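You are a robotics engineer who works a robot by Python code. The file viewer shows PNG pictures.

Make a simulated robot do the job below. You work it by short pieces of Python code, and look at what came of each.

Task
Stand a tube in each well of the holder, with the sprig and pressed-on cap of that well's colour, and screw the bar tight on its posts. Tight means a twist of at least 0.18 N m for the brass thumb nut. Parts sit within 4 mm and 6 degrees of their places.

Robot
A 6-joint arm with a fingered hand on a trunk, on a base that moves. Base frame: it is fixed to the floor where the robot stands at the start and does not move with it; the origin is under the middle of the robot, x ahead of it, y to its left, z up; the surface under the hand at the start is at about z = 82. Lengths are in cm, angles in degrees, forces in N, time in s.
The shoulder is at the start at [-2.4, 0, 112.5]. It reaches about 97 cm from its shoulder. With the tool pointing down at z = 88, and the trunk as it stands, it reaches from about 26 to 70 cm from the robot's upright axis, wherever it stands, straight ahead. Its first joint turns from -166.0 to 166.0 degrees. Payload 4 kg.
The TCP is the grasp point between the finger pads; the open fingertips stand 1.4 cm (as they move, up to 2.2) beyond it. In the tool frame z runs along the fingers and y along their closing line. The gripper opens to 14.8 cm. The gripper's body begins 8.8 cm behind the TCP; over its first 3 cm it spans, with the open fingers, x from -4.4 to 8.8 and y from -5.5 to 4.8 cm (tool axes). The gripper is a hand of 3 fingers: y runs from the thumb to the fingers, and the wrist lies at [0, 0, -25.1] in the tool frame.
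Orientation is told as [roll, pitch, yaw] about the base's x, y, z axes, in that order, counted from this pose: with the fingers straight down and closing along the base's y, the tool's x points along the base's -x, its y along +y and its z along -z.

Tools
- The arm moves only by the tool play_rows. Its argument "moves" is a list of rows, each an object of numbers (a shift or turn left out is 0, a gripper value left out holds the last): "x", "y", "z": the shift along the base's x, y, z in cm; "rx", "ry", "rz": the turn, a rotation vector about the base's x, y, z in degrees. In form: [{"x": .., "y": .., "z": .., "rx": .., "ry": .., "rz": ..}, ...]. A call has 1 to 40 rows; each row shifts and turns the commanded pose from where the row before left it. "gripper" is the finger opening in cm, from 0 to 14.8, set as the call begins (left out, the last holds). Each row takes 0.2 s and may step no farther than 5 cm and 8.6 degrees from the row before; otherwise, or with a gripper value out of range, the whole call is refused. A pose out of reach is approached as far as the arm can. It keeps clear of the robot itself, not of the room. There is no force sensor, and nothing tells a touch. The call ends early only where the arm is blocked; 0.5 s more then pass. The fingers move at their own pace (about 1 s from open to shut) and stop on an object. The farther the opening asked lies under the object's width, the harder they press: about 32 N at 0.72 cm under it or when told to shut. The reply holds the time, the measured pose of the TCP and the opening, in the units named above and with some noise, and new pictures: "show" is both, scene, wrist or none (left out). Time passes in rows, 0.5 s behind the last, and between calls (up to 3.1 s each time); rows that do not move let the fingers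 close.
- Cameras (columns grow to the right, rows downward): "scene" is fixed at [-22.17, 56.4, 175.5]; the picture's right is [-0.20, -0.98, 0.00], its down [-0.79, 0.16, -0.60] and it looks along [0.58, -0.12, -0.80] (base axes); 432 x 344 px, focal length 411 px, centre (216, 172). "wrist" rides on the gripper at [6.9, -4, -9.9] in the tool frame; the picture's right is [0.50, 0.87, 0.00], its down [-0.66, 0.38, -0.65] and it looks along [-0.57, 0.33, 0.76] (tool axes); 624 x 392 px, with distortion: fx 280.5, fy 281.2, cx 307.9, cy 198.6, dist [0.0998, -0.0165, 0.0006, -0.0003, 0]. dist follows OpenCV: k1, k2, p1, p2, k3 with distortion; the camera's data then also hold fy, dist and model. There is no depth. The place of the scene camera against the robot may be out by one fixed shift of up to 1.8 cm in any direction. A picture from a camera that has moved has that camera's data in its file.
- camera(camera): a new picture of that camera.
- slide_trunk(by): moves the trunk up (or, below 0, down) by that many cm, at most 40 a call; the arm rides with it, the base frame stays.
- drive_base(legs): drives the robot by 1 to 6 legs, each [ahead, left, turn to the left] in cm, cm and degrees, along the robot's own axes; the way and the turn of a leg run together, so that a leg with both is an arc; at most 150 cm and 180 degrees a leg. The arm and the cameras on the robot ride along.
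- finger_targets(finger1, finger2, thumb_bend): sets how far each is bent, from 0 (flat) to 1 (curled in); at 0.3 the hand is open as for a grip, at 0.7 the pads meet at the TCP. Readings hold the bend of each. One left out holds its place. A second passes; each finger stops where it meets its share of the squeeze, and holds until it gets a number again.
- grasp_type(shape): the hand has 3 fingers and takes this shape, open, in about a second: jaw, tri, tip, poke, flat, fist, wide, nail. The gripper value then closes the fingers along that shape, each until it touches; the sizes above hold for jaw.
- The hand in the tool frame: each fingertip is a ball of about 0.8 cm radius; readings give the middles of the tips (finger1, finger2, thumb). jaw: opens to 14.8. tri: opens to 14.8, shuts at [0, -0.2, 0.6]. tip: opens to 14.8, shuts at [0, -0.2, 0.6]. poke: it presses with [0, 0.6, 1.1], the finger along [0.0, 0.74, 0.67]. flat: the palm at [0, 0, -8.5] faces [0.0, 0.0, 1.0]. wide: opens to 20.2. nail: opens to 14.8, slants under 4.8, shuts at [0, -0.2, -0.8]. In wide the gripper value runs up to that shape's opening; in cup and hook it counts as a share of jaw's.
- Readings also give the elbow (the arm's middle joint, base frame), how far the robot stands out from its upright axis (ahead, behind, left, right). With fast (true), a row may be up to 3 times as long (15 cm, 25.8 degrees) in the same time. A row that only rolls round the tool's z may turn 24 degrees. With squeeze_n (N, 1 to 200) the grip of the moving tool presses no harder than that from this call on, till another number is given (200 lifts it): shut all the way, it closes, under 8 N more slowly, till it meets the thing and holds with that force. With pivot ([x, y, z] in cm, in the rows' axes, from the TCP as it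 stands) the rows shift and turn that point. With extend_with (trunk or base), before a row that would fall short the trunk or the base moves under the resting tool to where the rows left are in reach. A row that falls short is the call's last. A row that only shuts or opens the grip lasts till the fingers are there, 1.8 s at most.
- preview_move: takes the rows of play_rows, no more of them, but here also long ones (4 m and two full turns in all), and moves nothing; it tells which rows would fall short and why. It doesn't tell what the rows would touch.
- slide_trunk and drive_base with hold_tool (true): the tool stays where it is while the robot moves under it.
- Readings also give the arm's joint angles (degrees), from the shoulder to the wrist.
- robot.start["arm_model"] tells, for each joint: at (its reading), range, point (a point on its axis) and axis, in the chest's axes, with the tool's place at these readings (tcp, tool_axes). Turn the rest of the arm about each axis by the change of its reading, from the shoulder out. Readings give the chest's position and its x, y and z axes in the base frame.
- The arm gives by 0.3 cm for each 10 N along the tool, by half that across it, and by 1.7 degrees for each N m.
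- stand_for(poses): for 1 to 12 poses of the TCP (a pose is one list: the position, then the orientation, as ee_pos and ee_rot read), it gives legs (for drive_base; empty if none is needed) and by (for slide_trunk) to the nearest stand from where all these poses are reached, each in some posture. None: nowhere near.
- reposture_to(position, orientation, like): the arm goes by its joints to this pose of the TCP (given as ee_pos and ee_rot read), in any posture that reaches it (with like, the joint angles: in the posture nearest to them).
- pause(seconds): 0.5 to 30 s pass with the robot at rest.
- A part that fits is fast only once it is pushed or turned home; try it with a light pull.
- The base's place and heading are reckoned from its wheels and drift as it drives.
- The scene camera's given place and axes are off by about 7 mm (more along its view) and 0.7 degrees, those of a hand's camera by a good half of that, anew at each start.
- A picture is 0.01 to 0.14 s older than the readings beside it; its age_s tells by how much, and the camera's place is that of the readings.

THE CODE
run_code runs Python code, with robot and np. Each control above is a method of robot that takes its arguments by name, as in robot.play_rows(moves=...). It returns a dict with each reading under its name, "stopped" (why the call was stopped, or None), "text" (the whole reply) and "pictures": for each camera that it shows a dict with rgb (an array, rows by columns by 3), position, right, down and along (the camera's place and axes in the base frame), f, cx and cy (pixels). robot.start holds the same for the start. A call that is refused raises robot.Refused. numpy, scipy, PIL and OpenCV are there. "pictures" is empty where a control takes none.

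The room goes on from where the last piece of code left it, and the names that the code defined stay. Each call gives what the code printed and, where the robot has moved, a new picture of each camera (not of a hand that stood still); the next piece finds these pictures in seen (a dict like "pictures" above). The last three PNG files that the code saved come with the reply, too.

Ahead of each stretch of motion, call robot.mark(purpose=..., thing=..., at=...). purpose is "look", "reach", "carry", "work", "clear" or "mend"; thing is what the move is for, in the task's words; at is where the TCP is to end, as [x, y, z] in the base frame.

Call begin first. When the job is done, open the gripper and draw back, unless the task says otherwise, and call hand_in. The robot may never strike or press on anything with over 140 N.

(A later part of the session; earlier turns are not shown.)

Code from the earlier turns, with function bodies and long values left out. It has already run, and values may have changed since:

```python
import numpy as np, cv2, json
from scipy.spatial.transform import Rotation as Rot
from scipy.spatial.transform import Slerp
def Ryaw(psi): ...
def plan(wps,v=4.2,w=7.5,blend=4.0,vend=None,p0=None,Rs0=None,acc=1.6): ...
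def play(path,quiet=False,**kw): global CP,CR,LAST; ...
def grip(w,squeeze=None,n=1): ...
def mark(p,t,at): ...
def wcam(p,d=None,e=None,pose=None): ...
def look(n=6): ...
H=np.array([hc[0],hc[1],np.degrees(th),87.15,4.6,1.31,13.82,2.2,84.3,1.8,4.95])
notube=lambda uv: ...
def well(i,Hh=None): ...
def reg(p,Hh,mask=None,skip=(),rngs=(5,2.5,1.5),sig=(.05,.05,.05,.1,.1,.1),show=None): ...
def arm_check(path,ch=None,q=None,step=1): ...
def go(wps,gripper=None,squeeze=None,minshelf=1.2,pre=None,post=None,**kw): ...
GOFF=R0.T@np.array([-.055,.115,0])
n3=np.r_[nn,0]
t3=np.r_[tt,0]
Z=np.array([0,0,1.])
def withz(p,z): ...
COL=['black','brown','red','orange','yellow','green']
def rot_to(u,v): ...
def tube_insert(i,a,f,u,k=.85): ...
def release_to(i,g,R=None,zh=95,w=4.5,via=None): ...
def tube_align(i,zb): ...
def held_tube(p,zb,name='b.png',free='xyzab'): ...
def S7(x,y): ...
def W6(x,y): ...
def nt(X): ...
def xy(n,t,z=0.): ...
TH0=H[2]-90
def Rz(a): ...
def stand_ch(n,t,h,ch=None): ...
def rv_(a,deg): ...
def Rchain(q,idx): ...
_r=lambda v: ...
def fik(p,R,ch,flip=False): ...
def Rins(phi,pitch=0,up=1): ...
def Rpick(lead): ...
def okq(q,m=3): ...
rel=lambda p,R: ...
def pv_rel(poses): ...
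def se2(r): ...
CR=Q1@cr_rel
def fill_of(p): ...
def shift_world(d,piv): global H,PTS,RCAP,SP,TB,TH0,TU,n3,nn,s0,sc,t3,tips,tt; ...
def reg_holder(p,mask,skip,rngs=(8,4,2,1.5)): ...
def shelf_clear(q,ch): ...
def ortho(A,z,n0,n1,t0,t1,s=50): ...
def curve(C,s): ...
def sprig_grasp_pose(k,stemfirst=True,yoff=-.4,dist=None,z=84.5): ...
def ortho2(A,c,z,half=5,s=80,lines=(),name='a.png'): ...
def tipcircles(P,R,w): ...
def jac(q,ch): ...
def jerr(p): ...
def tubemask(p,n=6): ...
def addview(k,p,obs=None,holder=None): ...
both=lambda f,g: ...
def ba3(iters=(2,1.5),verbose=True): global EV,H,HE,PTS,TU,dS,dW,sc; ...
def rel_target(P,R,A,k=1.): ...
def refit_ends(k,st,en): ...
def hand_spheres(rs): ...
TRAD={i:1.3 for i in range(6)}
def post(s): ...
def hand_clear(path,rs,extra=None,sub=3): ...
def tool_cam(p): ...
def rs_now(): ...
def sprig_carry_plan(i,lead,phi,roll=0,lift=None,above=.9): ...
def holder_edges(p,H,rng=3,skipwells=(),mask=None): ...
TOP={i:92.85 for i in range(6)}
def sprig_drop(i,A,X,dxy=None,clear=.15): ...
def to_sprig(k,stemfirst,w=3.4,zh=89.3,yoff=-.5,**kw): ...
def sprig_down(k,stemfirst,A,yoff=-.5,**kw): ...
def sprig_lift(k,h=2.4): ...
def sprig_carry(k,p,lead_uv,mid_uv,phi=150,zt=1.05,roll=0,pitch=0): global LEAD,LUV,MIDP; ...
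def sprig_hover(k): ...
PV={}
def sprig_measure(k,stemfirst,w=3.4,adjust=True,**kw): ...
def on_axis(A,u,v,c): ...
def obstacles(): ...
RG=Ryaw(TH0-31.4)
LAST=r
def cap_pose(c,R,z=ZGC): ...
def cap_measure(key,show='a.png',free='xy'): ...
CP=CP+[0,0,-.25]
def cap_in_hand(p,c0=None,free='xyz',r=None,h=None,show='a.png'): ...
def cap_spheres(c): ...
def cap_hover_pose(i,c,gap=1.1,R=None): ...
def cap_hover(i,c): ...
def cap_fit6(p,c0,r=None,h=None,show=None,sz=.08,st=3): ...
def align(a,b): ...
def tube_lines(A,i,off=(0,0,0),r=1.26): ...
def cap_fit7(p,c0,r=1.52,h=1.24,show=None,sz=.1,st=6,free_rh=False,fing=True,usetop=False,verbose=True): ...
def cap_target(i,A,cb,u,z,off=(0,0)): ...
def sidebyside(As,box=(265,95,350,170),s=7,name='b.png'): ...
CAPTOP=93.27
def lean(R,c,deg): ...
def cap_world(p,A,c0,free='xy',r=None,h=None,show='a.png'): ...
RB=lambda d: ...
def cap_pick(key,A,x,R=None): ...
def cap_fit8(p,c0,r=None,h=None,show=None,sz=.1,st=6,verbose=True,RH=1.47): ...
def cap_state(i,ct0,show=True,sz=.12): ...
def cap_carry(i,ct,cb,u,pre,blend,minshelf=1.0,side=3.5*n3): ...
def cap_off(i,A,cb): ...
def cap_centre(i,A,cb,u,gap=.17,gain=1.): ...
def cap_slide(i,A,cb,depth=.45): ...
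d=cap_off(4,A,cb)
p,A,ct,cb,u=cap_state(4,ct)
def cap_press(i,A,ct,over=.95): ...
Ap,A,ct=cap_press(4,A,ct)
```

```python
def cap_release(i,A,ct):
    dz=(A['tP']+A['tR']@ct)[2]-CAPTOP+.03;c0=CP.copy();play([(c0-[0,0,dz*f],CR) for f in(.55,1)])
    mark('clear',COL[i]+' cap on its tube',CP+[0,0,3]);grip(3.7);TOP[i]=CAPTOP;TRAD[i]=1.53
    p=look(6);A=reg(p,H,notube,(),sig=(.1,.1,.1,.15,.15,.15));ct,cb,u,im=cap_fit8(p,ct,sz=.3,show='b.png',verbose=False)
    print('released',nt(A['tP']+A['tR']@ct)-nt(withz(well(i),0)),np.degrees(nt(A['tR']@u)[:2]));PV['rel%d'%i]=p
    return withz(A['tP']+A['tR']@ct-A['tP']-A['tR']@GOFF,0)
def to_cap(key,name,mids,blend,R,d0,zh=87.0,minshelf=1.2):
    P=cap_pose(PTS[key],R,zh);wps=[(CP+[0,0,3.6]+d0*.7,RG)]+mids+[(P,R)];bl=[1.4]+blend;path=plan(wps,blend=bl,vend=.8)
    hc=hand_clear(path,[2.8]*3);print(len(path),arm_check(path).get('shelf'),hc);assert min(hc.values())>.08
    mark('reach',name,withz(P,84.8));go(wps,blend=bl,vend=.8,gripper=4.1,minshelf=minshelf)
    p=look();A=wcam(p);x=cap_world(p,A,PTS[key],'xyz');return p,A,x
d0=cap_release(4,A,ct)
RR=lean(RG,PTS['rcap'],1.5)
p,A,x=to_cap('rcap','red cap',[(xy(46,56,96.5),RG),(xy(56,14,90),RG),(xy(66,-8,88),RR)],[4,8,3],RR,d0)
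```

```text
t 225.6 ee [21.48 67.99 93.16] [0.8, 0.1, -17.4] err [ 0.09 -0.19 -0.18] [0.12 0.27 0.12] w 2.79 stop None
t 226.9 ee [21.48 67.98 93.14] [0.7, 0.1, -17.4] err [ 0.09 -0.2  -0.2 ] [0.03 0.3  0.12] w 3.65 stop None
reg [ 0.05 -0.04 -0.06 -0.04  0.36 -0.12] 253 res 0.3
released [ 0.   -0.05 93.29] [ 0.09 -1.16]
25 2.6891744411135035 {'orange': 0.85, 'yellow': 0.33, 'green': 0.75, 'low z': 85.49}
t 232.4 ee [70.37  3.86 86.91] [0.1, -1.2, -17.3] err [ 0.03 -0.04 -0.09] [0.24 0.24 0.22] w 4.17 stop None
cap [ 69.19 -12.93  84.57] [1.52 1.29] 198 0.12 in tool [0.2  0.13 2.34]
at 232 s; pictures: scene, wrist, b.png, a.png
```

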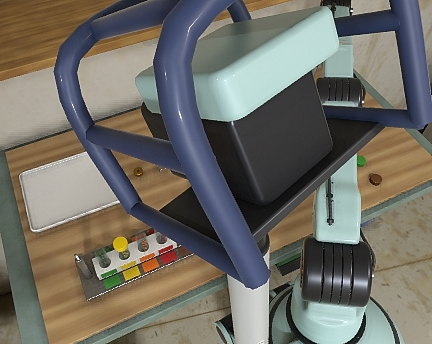

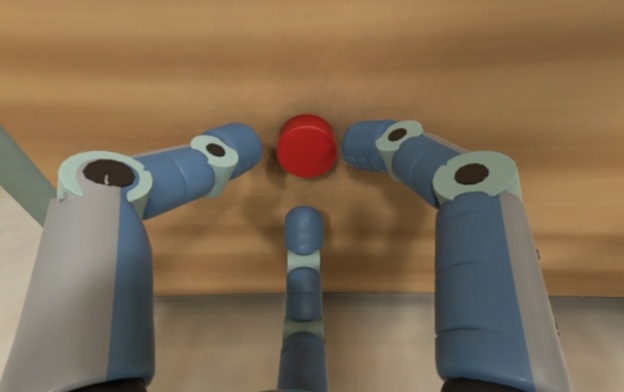

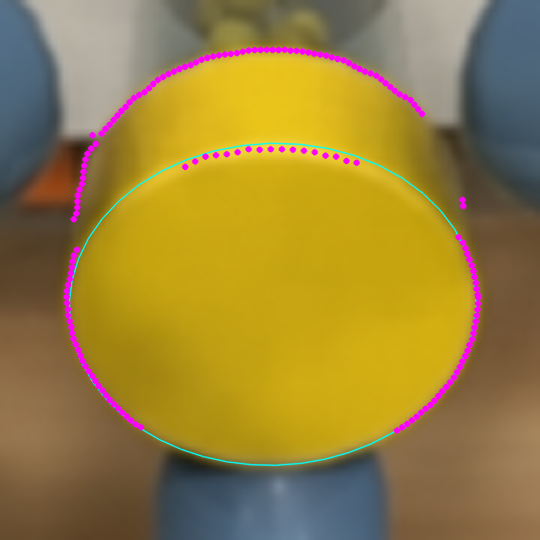

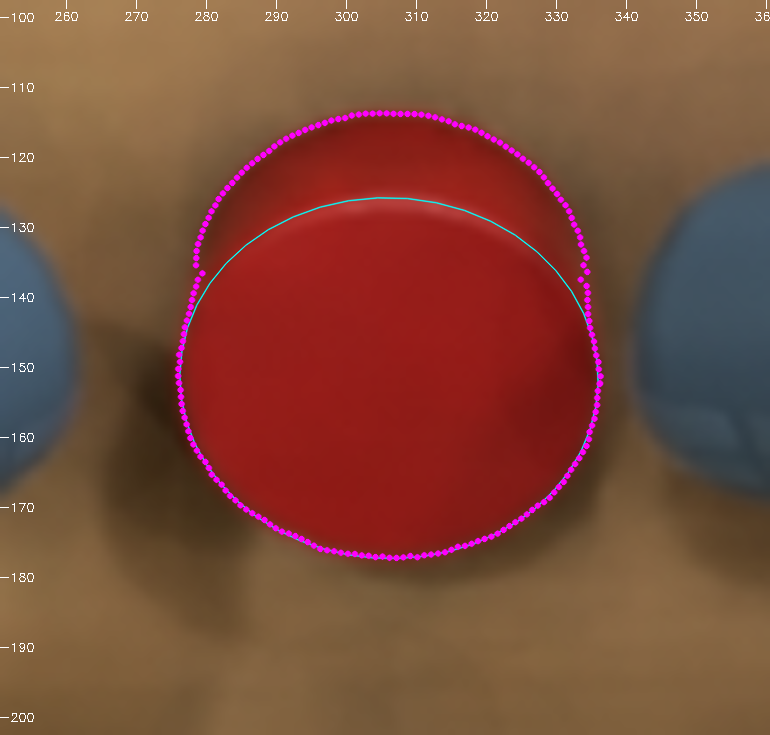

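```python
CT0=np.array([.05,.15,.13])
def cap_pick(key,A,x,R=None):
    R=CR if R is None else R
    T=CP+(x[:3]-A['tR']@CT0-A['tP']);print('down',T-CP)
    go([(withz(T,T[2]+1.0),R),(T,R)],v=1.6,acc=.8,vend=.3,blend=.5,minshelf=1)
    p=look();A=wcam(p);x=cap_world(p,A,x[:3],'xyz',show='b.png');c=A['tR'].T@(x[:3]-A['tP'])
    if not(-.12<c[2]<.3 and np.linalg.norm(c[:2]-CT0[:2])<.4):print('check height');return None
    r=grip(0,squeeze=25,n=2);p=look();ct,cb,u,im=cap_fit8(p,np.r_[CT0[:2],c[2]],sz=.1,show='c.png');print('level would be',np.degrees(A['tR'].T@-Z)[:2],r['gripper_width']);return ct,cb,u
res=cap_pick('rcap',A,x)
if res is not None and 2.5<LAST['gripper_width']<3.05 and np.degrees(np.linalg.norm(res[2][:2]))<6:
    ct,cb,u=res
    pre=[(CP+[0,0,2.4]-.8*n3+.8*t3,RR),(xy(55,12,90.5),RG)]
    p,A,ct,cb,u=cap_carry(2,ct,cb,u,pre,[1.8,8],side=3.0*n3-3*t3)
```

```text
down [-0.1   0.02 -2.21]
t 233.4 ee [70.16  3.96 84.64] [0.1, -1.2, -17.3] err [-0.07  0.04 -0.15] [0.24 0.24 0.22] w 4.18 stop None
cap [ 69.11 -12.9   84.44] [1.52 1.29] 197 0.18 in tool [0.03 0.16 0.27]
t 234.9 ee [70.29  3.86 84.68] [0.1, -1.2, -17.3] err [ 0.06 -0.06 -0.11] [0.24 0.24 0.22] w 2.92 stop None
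top [ 0.1  -0.07  0.07] tilt [0.1 1.3] bottom [ 0.11 -0.04  1.36] 100 17 0.13 1.4841322717450038
level would be [ 1.21 -0.05] 2.92
23 2.797778545422334 {'brown': 1.34, 'red': 0.73, 'orange': 1.32, 'low z': 84.15}
t 239.9 ee [23.88 59.26 94.68] [-1.4, 0.1, -17.5] err [-0.06 -0.06 -0.23] [0.02 0.24 0.01] w 2.91 stop None
reg [ 0.05 -0.07 -0.03 -0.04  0.21 -0.07] 307 res 0.28
in hand [ 0.04 -0.08  0.15] [-0.3  1. ] | top [ 0.05 -0.16  1.73] bottom [ 0.05 -0.17  0.44] axis [-0.22 -0.4 ] tool z 94.73 cmd 94.91
at 240 s; pictures: scene, wrist, b.png, c.png, a.png
```

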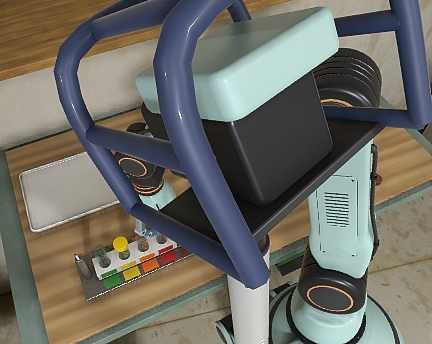

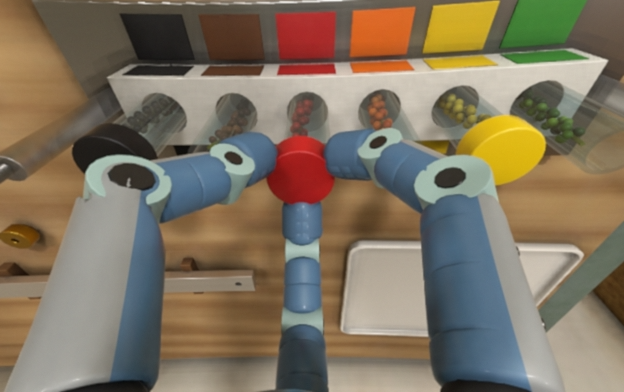

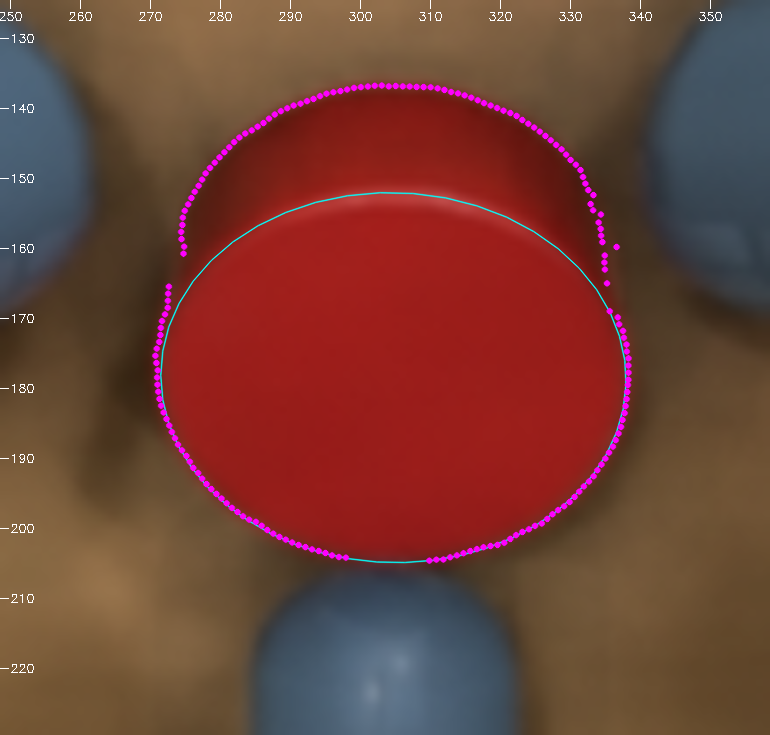

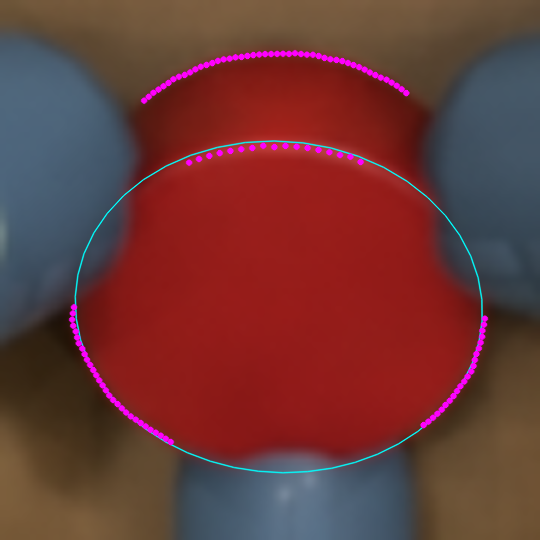

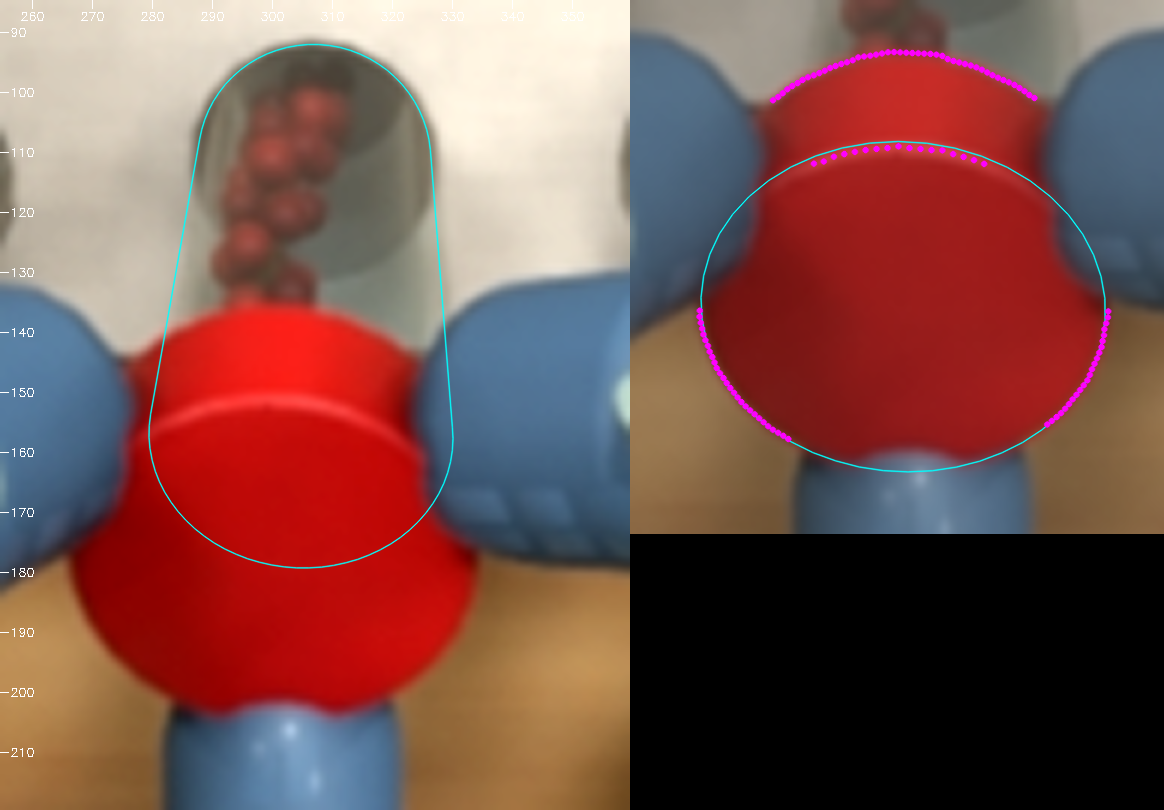

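```python
def cap_fit_on(i,A,ct,cb,u):
    d=cap_off(i,A,cb)
    if np.linalg.norm(d[:2])>.06 or np.degrees(np.linalg.norm((A['tR']@u)[:2]))>1.6:
        cap_centre(i,A,cb,u,gain=.85);p,A,ct,cb,u=cap_state(i,ct);d=cap_off(i,A,cb)
        if np.linalg.norm(d[:2])>.14:print('off',nt(d));return None,A,ct,cb,u
    cap_slide(i,A,cb);p,A,ct,cb,u=cap_state(i,ct)
    if (A['tP']+A['tR']@cb)[2]>92.85-.3 or np.degrees(np.linalg.norm((A['tR']@u)[:2]))>3:print('ON THE RIM');return None,A,ct,cb,u
    Ap,A,ct=cap_press(i,A,ct);return Ap,A,ct,cb,u
Ap,A,ct,cb,u=cap_fit_on(2,A,ct,cb,u)
```

```text
t 240.7 ee [23.87 59.39 94.34] [-1.4, 0.1, -17.5] err [-0.01 -0.08 -0.3 ] [0.02 0.24 0.01] w 2.91 stop None
reg [ 0.06 -0.06 -0.01 -0.    0.21 -0.05] 313 res 0.27
in hand [ 0.04 -0.08  0.14] [-0.4  1. ] | top [0.03 0.01 1.45] bottom [0.02 0.   0.16] axis [-0.19 -0.44] tool z 94.44 cmd 94.64
t 241.7 ee [23.84 59.58 93.89] [-1.4, 0.2, -17.5] err [-0.04  0.11 -0.14] [0.05 0.33 0.01] w 2.91 stop None
reg [ 0.07 -0.07 -0.06  0.    0.21 -0.07] 302 res 0.29
in hand [ 0.07 -0.1   0.13] [-0.2  1. ] | top [0.02 0.08 0.84] bottom [ 0.02  0.07 -0.45] axis [-0.35 -0.32] tool z 93.82 cmd 94.03
t 242.8 ee [23.89 59.44 93.01] [-1.2, 0.3, -17.4] err [0.02 0.02 0.35] [0.27 0.37 0.11] w 2.94 stop None
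reg [ 0.05 -0.01  0.03  0.    0.2  -0.05] 297 res 0.31
in hand [ 0.11 -0.1  -0.22] [-1.3  0.9] | top [0.01 0.09 0.39] bottom [ 0.02  0.08 -0.9 ] axis [ 0.48 -0.82] tool z 93.02 cmd 92.66
pressed top z 93.24
t 243.7 ee [23.84 59.5  93.83] [-1.3, 0.0, -17.4] err [-0.03  0.08 -0.23] [0.08 0.11 0.11] w 2.94 stop None
reg [ 0.05 -0.07 -0.03 -0.03  0.26 -0.11] 306 res 0.3
in hand [ 0.12 -0.1  -0.16] [-1.8  0.5] | top [-0.    0.09  1.2 ] bottom [ 0.02  0.05 -0.09] axis [ 0.78 -1.56] tool z 93.88 cmd 94.06
at 244 s; pictures: scene, wrist, a.png
```

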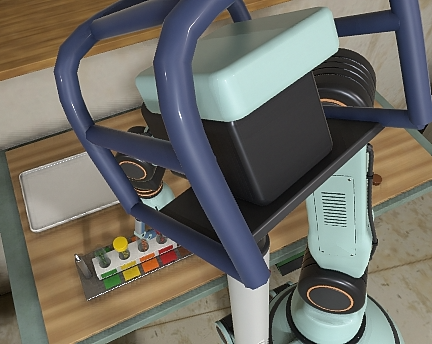

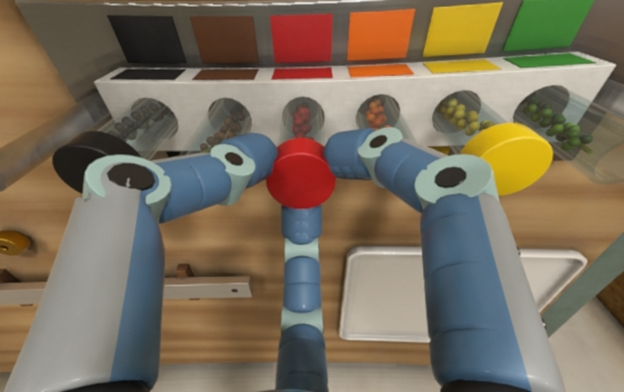

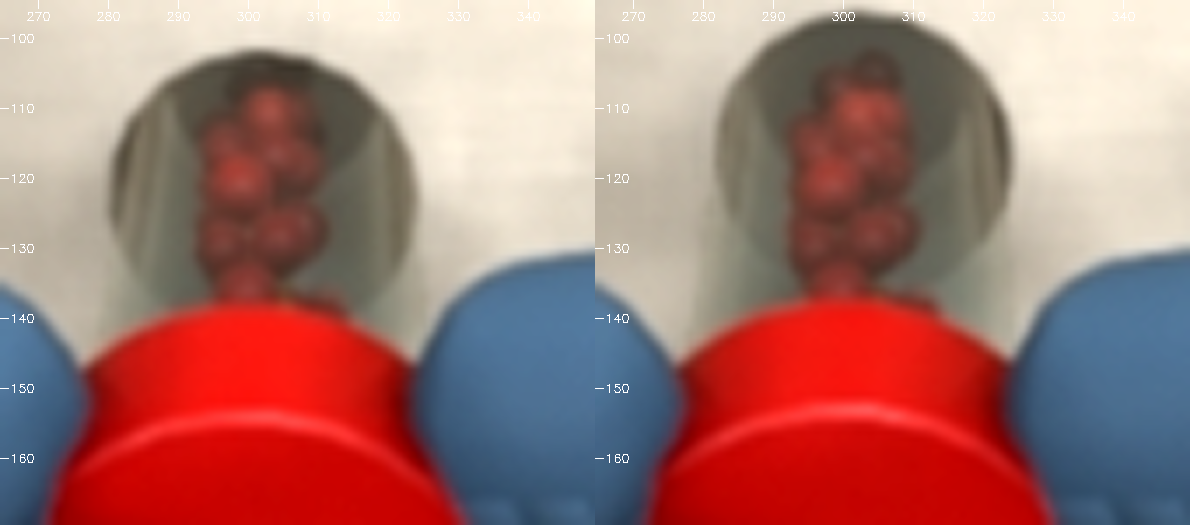

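```python
d0=cap_release(2,A,ct)
p,A,x=to_cap('gcap','green cap',[(xy(44,48,97),RG),(xy(44,26,94),RG),(xy(39,-3,89),RG)],[4,10,3.5],RG,d0)
```

```text
t 244.4 ee [23.92 59.54 93.32] [-1.4, 0.1, -17.4] err [0.05 0.12 0.07] [0.02 0.24 0.11] w 2.94 stop None
t 245.2 ee [23.92 59.53 93.28] [-1.4, 0.1, -17.4] err [0.05 0.11 0.03] [0.02 0.24 0.11] w 3.49 stop None
reg [ 0.05 -0.08 -0.12 -0.01  0.32 -0.1 ] 293 res 0.32
released [-0.    0.05 93.27] [ 0.81 -1.07]
20 13.805085070372833 {'brown': 0.79, 'red': 0.42, 'orange': 0.55, 'low z': 85.55}
t 249.7 ee [38.49  1.41 86.66] [-0.1, 0.2, -17.4] err [-0.01 -0.18 -0.34] [-0.04  0.22  0.11] w 4.16 stop None
cap [37.73 -7.57 84.49] [1.52 1.29] 190 0.14 in tool [0.16 0.25 2.21]
at 250 s; pictures: scene, wrist, b.png, a.png
```

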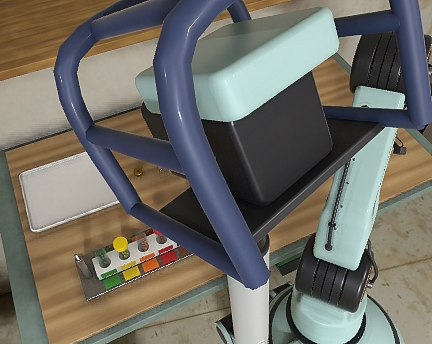

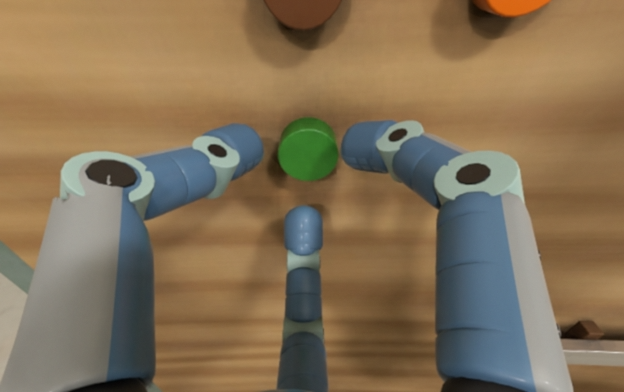

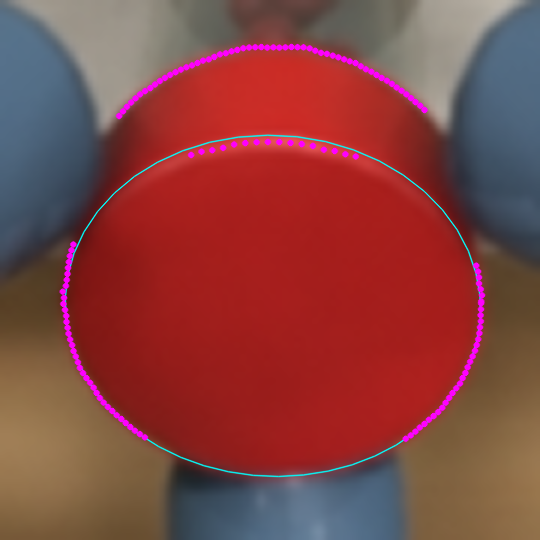

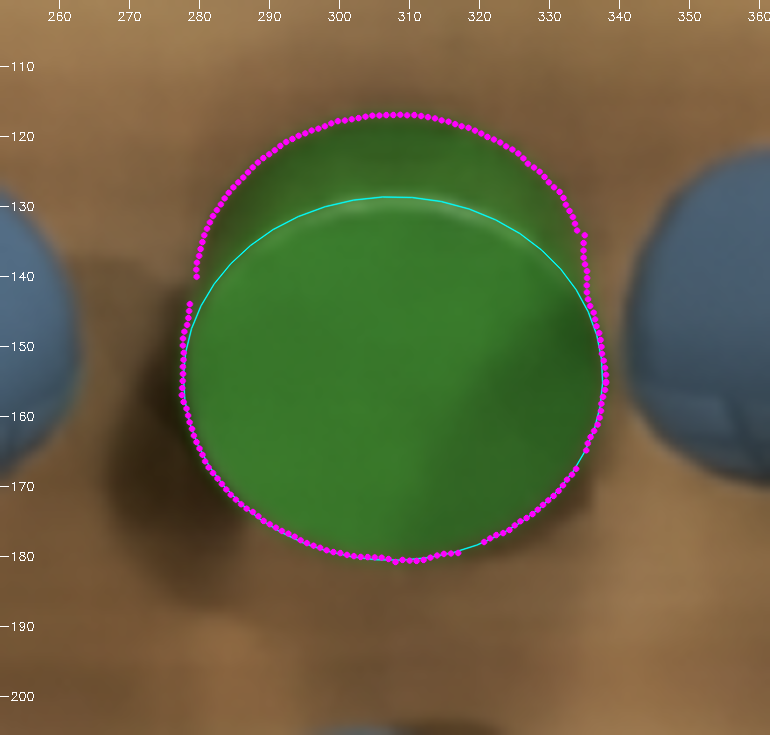

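```python
def cap_pick(key,A,x,R=None):
    R=CR if R is None else R
    T=CP+(x[:3]-A['tR']@np.r_[CT0[:2],.29]-A['tP']);print('down',T-CP)
    go([(withz(T,T[2]+1.0),R),(T,R)],v=1.6,acc=.8,vend=.3,blend=.5,minshelf=1)
    p=look();A=wcam(p);x=cap_world(p,A,x[:3],'xyz',show='b.png');c=A['tR'].T@(x[:3]-A['tP'])
    if not(0<c[2]<.47 and np.linalg.norm(c[:2]-CT0[:2])<.4):print('check height');return None
    r=grip(0,squeeze=25,n=2);p=look();ct,cb,u,im=cap_fit8(p,np.r_[CT0[:2],c[2]-.12],sz=.1,show='c.png');print('level would be',np.degrees(A['tR'].T@-Z)[:2],r['gripper_width']);return ct,cb,u
res=cap_pick('gcap',A,x)
if res is not None and 2.5<LAST['gripper_width']<3.05 and np.degrees(np.linalg.norm(res[2][:2]))<6:
    ct,cb,u=res
    pre=[(CP+[0,0,3.2]+.5*n3+.8*t3,RG),(xy(44,24,93),RG),(xy(44,48,97),RG)]
    p,A,ct,cb,u=cap_carry(5,ct,cb,u,pre,[2.2,10,8],side=2.5*n3-3*t3)
```

```text
down [-0.08  0.13 -1.91]
t 250.7 ee [38.36  1.59 84.81] [-0.1, 0.2, -17.4] err [-0.06 -0.13 -0.28] [-0.04  0.22  0.11] w 4.16 stop None
cap [37.79 -7.57 84.54] [1.52 1.29] 195 0.13 in tool [-0.06  0.05  0.33]
t 252.3 ee [38.36  1.58 84.84] [-0.1, 0.2, -17.4] err [-0.06 -0.14 -0.25] [-0.04  0.22  0.11] w 2.88 stop None
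top [0.12 0.07 0.2 ] tilt [-2.3  0.1] bottom [0.07 0.07 1.49] 96 17 0.1 1.4802852604065349
level would be [-0.24  0.09] 2.88
23 13.854662700169989 {'yellow': 0.95, 'green': 0.71, 'postL': 1.58, 'studL': 0.96, 'low z': 84.6}
t 257.2 ee [20.47 72.6  95.09] [0.0, 2.2, -17.5] err [-0.13 -0.01  0.05] [ 0.08 -0.14  0.01] w 2.93 stop None
reg [ 0.06 -0.   -0.05 -0.08 -0.1  -0.04] 216 res 0.2
in hand [0.07 0.12 0.24] [-2.4 -0.8] | top [0.08 0.11 1.89] bottom [0.07 0.09 0.6 ] axis [-0.32 -0.95] tool z 94.98 cmd 95.04
at 257 s; pictures: scene, wrist, b.png, c.png, a.png
```

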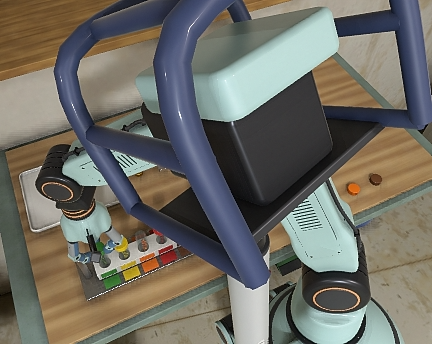

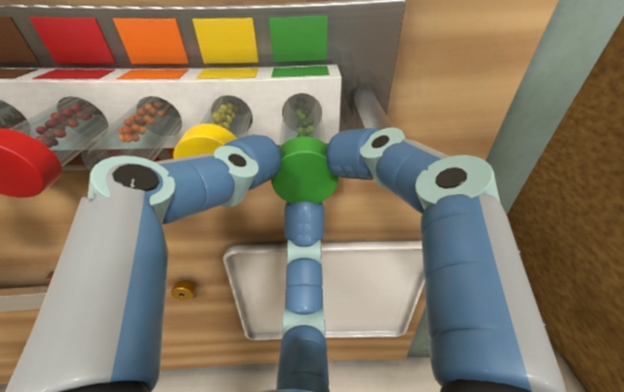

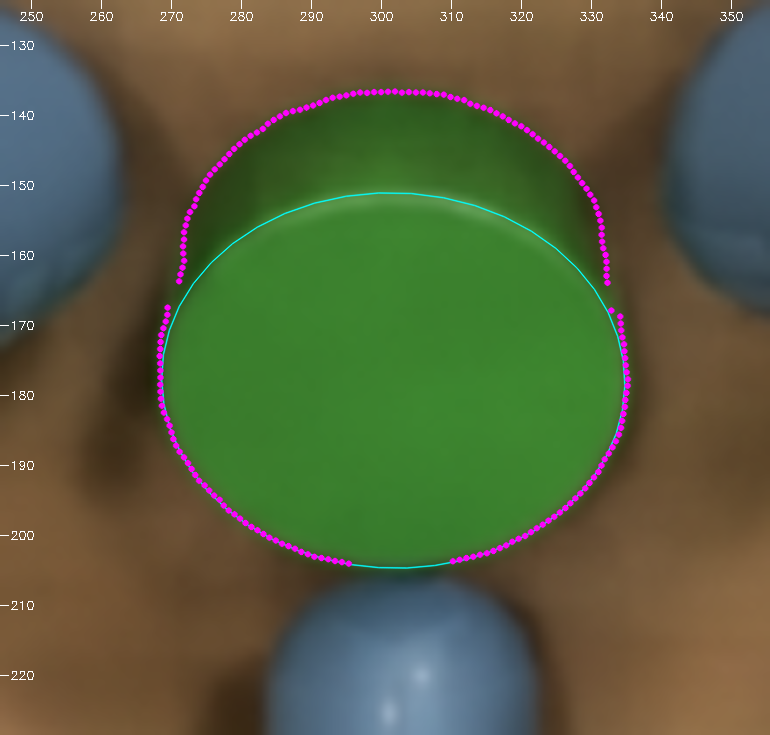

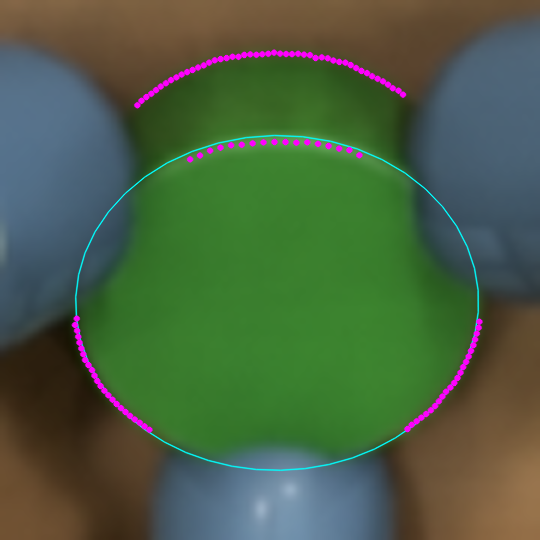

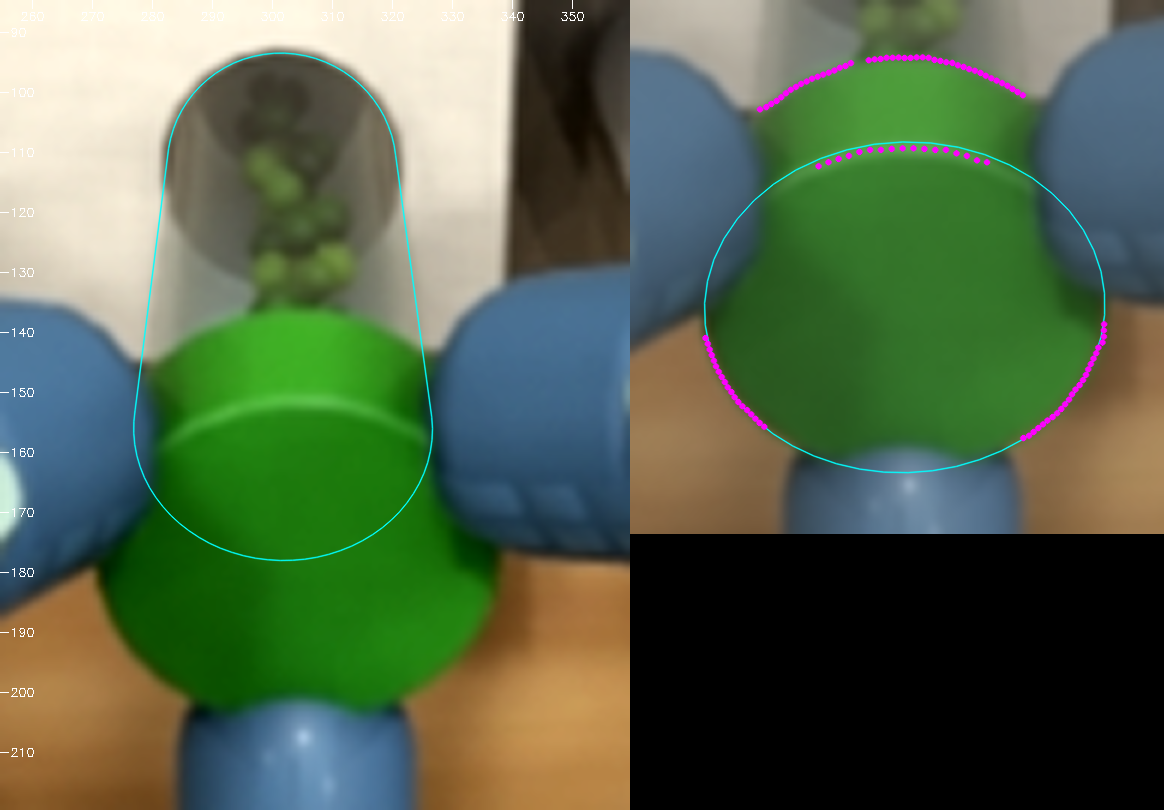

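```python
print(hand_clear([(CP-[0,0,2.1],CR)],rs_now()))
Ap,A,ct,cb,u=cap_fit_on(5,A,ct,cb,u)
```

```text
{'yellow': -0.23, 'green': -0.18, 'postL': 0.57, 'studL': 0.78, 'low z': 91.42}
t 257.9 ee [20.51 72.58 94.61] [0.0, 2.3, -17.5] err [-0.07  0.05  0.01] [ 0.11 -0.04  0.01] w 2.94 stop None
reg [ 0.05 -0.02 -0.11 -0.09 -0.08 -0.08] 211 res 0.21
in hand [0.05 0.12 0.24] [-2.1 -0.5] | top [ 0.05 -0.    1.38] bottom [ 0.04 -0.01  0.09] axis [-0.45 -0.42] tool z 94.47 cmd 94.6
t 258.8 ee [20.61 72.65 93.93] [0.0, 2.3, -17.5] err [ 0.06  0.11 -0.13] [ 0.11 -0.04  0.01] w 2.94 stop None
reg [-0.01 -0.02 -0.08 -0.06 -0.01 -0.08] 201 res 0.2
in hand [0.06 0.12 0.23] [-1.9 -0.5] | top [0.05 0.02 0.8 ] bottom [ 0.04  0.01 -0.49] axis [-0.7 -0.3] tool z 93.87 cmd 94.06
t 260.1 ee [20.62 72.51 93.1 ] [0.2, 2.3, -17.5] err [ 0.1  -0.01  0.37] [ 0.3 -0.1  0. ] w 3.03 stop None
reg [ 0.05 -0.01 -0.03  0.02  0.02 -0.07] 181 res 0.24
in hand [ 0.09  0.12 -0.25] [-1.9  0.1] | top [ 0.11 -0.06  0.44] bottom [ 0.1  -0.05 -0.85] axis [-0.24  0.39] tool z 93.04 cmd 92.73
pressed top z 93.29
t 260.9 ee [20.67 72.64 94.03] [-0.1, 2.1, -17.5] err [ 0.15  0.12 -0.1 ] [-0.04 -0.2   0.02] w 3.01 stop None
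reg [ 0.02 -0.05 -0.15  0.02  0.05 -0.05] 199 res 0.24
in hand [ 0.07  0.13 -0.15] [-2.1 -0.7] | top [ 0.15 -0.06  1.21] bottom [ 0.13 -0.07 -0.08] axis [-0.55 -0.58] tool z 93.91 cmd 94.13
at 261 s; pictures: scene, wrist, a.png
```

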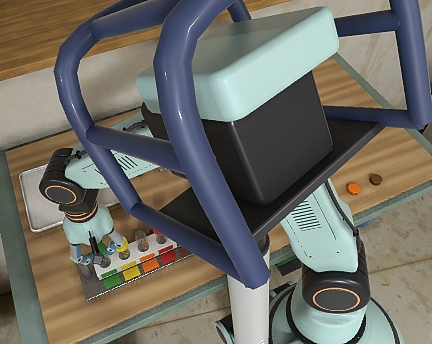

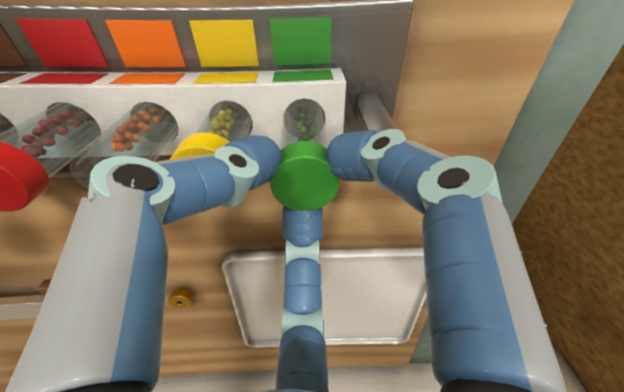

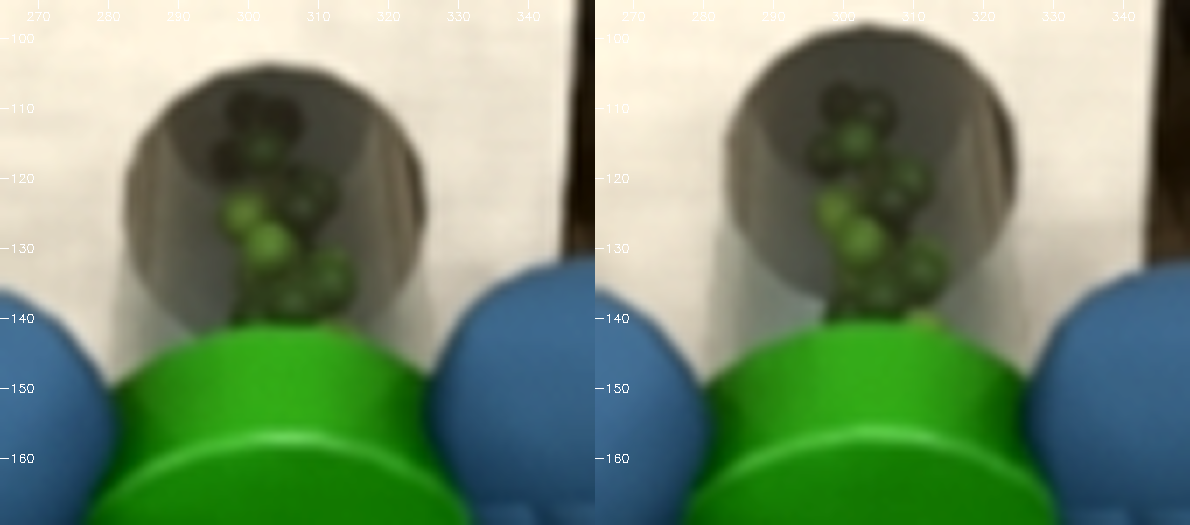

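```python
def cap_release(i,A,ct,w=3.5):
    dz=(A['tP']+A['tR']@ct)[2]-CAPTOP-.02;c0=CP.copy();d=withz(well(i)-(A['tP']+A['tR']@ct),0)*.6;play([(c0+d-[0,0,dz*f],CR) for f in(.55,1)])
    mark('clear',COL[i]+' cap on its tube',CP+[0,0,3]);grip(w);TOP[i]=CAPTOP;TRAD[i]=1.53
    p=look(6);A=reg(p,H,notube,(),sig=(.1,.1,.1,.15,.15,.15));ct,cb,u,im=cap_fit8(p,ct,sz=.3,show='b.png',verbose=False)
    print('released',nt(A['tP']+A['tR']@ct)-nt(withz(well(i),0)),np.degrees(nt(A['tR']@u)[:2]),hand_clear([(A['tP'],A['tR'])],rs_now()));PV['rel%d'%i]=p
    return withz(A['tP']+A['tR']@ct-A['tP']-A['tR']@GOFF,0)
def to_cap(key,name,mids,blend,R,d0,zh=87.0,minshelf=1.2):
    P=cap_pose(PTS[key],R,zh);wps=[(CP+[0,0,3.6]+d0*.5,RG)]+mids+[(P,R)];bl=[1.4]+blend;path=plan(wps,blend=bl,vend=.8)
    hc=hand_clear(path,[2.8]*3);print(len(path),arm_check(path).get('shelf'),hc);assert min(hc.values())>.08
    mark('reach',name,withz(P,84.8));go(wps,blend=bl,vend=.8,gripper=4.1,minshelf=minshelf)
    p=look();A=wcam(p);x=cap_world(p,A,PTS[key],'xyz');return p,A,x
d0=cap_release(5,A,ct)
PTS['bcap'][2]=PTS['ocap'][2]=84.55
p,A,x=to_cap('bcap','brown cap',[(xy(43,60,97),RG),(xy(44,28,95),RG),(xy(34,-3,89),RG)],[4,10,3.5],RG,d0)
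```

```text
t 261.7 ee [20.54 72.53 93.34] [-0.2, 2.1, -17.5] err [ 0.11 -0.01 -0.02] [-0.14 -0.17  0.02] w 3.01 stop None
t 262.8 ee [20.53 72.53 93.37] [-0.2, 2.2, -17.5] err [ 0.1  -0.01  0.01] [-0.11 -0.08  0.02] w 3.42 stop None
reg [ 0.13 -0.04 -0.14  0.03  0.03 -0.07] 184 res 0.27
released [ 0.04 -0.02 93.3 ] [0.12 0.54] {'yellow': -0.18, 'green': -0.2, 'postL': 0.65, 'studL': 0.84, 'low z': 91.64}
24 14.177485127440722 {'yellow': 0.34, 'green': 0.36, 'postL': 1.04, 'studL': 1.07, 'low z': 85.55}
t 268.0 ee [31.82 -0.13 86.74] [-0.2, 0.3, -17.4] err [ 0.03  0.05 -0.26] [-0.1   0.35  0.11] w 4.09 stop None
cap [30.79 -7.52 84.55] [1.52 1.29] 197 0.14 in tool [0.22 0.21 2.25]
at 268 s; pictures: scene, wrist, b.png, a.png
```

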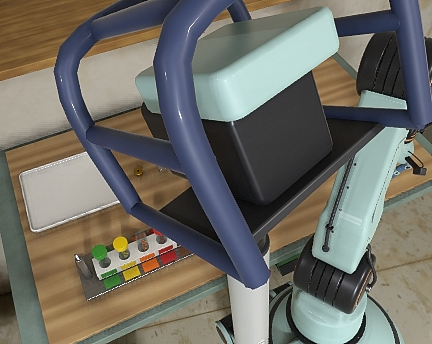

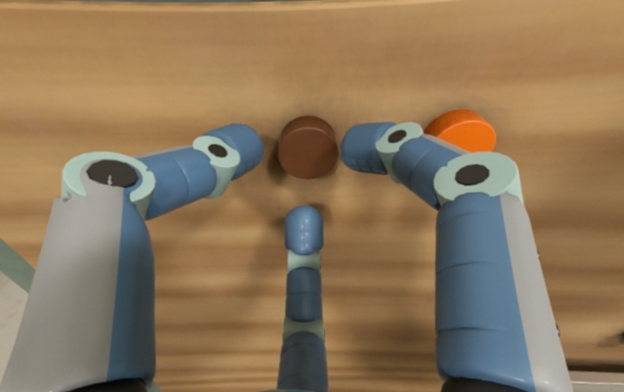

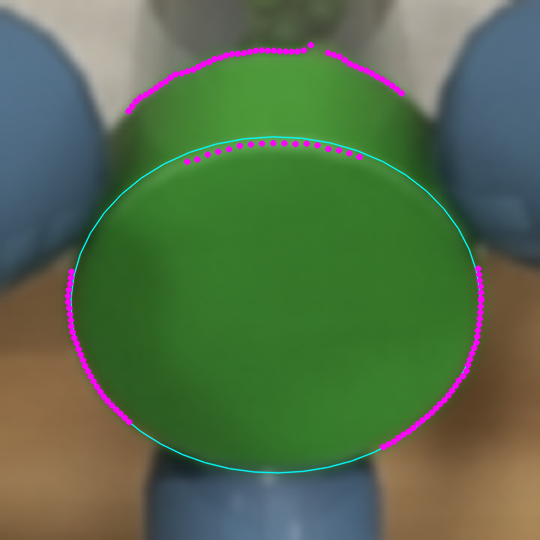

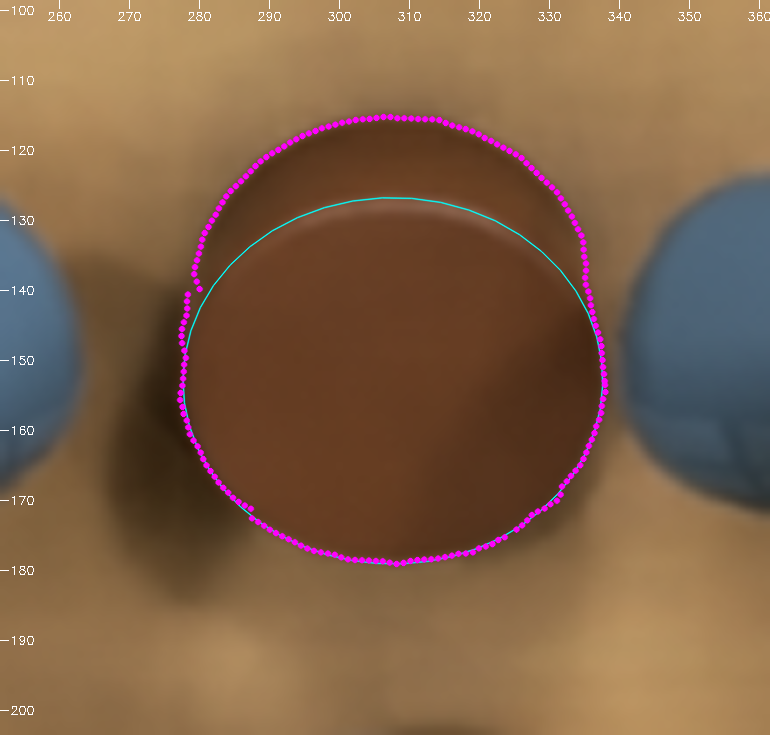

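```python
for dy in(-2,0,2,4):
    R=Rz(dy)@RG;print(dy,hand_clear([(withz(well(1),93.05)-R@np.array([.05,.12,0]),R)],[2.05,2.05,1.9]))
res=cap_pick('bcap',A,x)
```

```text
-2 {'black': 0.02, 'brown': -0.2, 'red': -0.11, 'low z': 91.6}
0 {'black': -0.1, 'brown': -0.2, 'red': -0.0, 'low z': 91.6}
2 {'black': -0.21, 'brown': -0.2, 'red': 0.11, 'low z': 91.6}
4 {'black': -0.31, 'brown': -0.2, 'red': 0.22, 'low z': 91.6}
down [-0.15  0.11 -1.95]
t 269.3 ee [31.63  0.07 84.85] [-0.2, 0.3, -17.4] err [-0.01  0.15 -0.2 ] [-0.1   0.35  0.11] w 4.09 stop None
cap [30.72 -7.49 84.59] [1.52 1.29] 194 0.13 in tool [0.05 0.03 0.32]
t 270.7 ee [31.64  0.05 84.85] [-0.2, 0.3, -17.4] err [ 0.    0.13 -0.2 ] [-0.1   0.35  0.11] w 2.72 stop None
top [0.13 0.19 0.19] tilt [-1.6 -0.5] bottom [0.1  0.18 1.48] 87 17 0.11 1.470562789837846
level would be [-0.28  0.21] 2.72
at 271 s; pictures: scene, wrist, b.png, c.png
```

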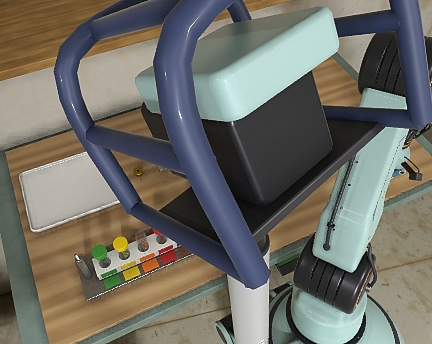

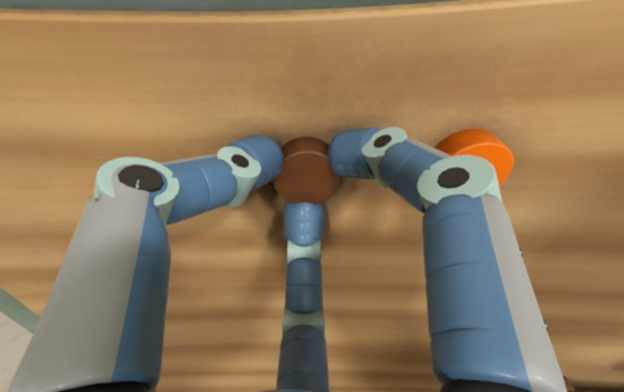

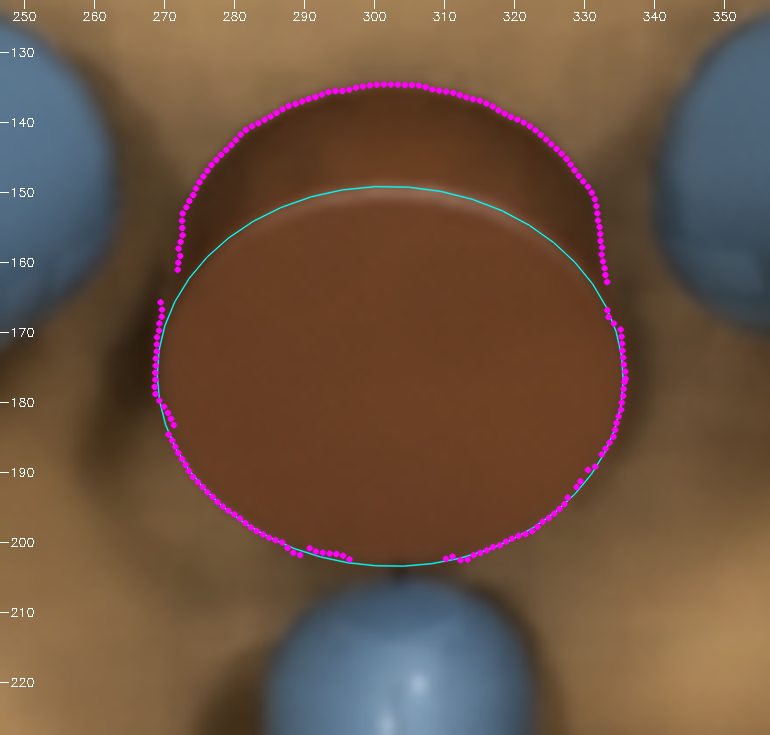

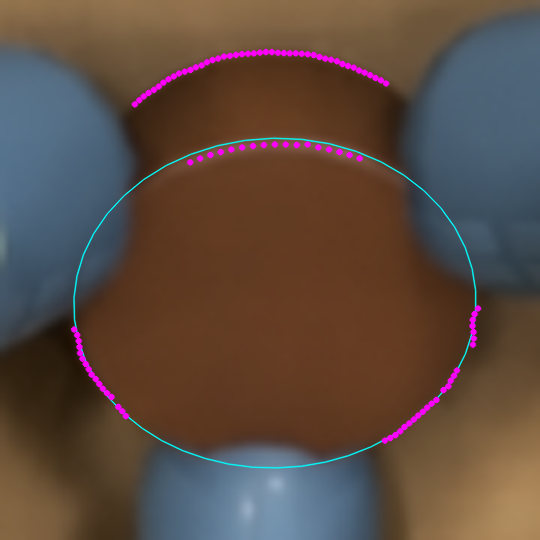

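```python
RG=Ryaw(TH0-32.4)
ct,cb,u=res
pre=[(CP+[0,0,3.4]+1.0*n3+.5*t3,RG),(xy(43,20,94),RG),(xy(44,36,98),RG)]
p,A,ct,cb,u=cap_carry(1,ct,cb,u,pre,[2.2,8,6],side=2.5*n3-2*t3+[0,0,.4])
```

```text
20 14.050110465464083 {'black': 1.0, 'brown': 0.72, 'red': 1.1, 'low z': 84.51}
t 275.2 ee [24.93 54.55 94.87] [0.4, 1.7, -18.5] err [-0.07 -0.03 -0.15] [-0.05  0.11  0.01] w 2.75 stop None
reg [ 0.13 -0.03  0.    0.02  0.14 -0.  ] 268 res 0.28
in hand [0.13 0.21 0.22] [-1.9 -0. ] | top [ 0.08 -0.03  1.81] bottom [ 0.08 -0.03  0.52] axis [0.2  0.22] tool z 94.87 cmd 95.02
at 275 s; pictures: scene, wrist, a.png
```

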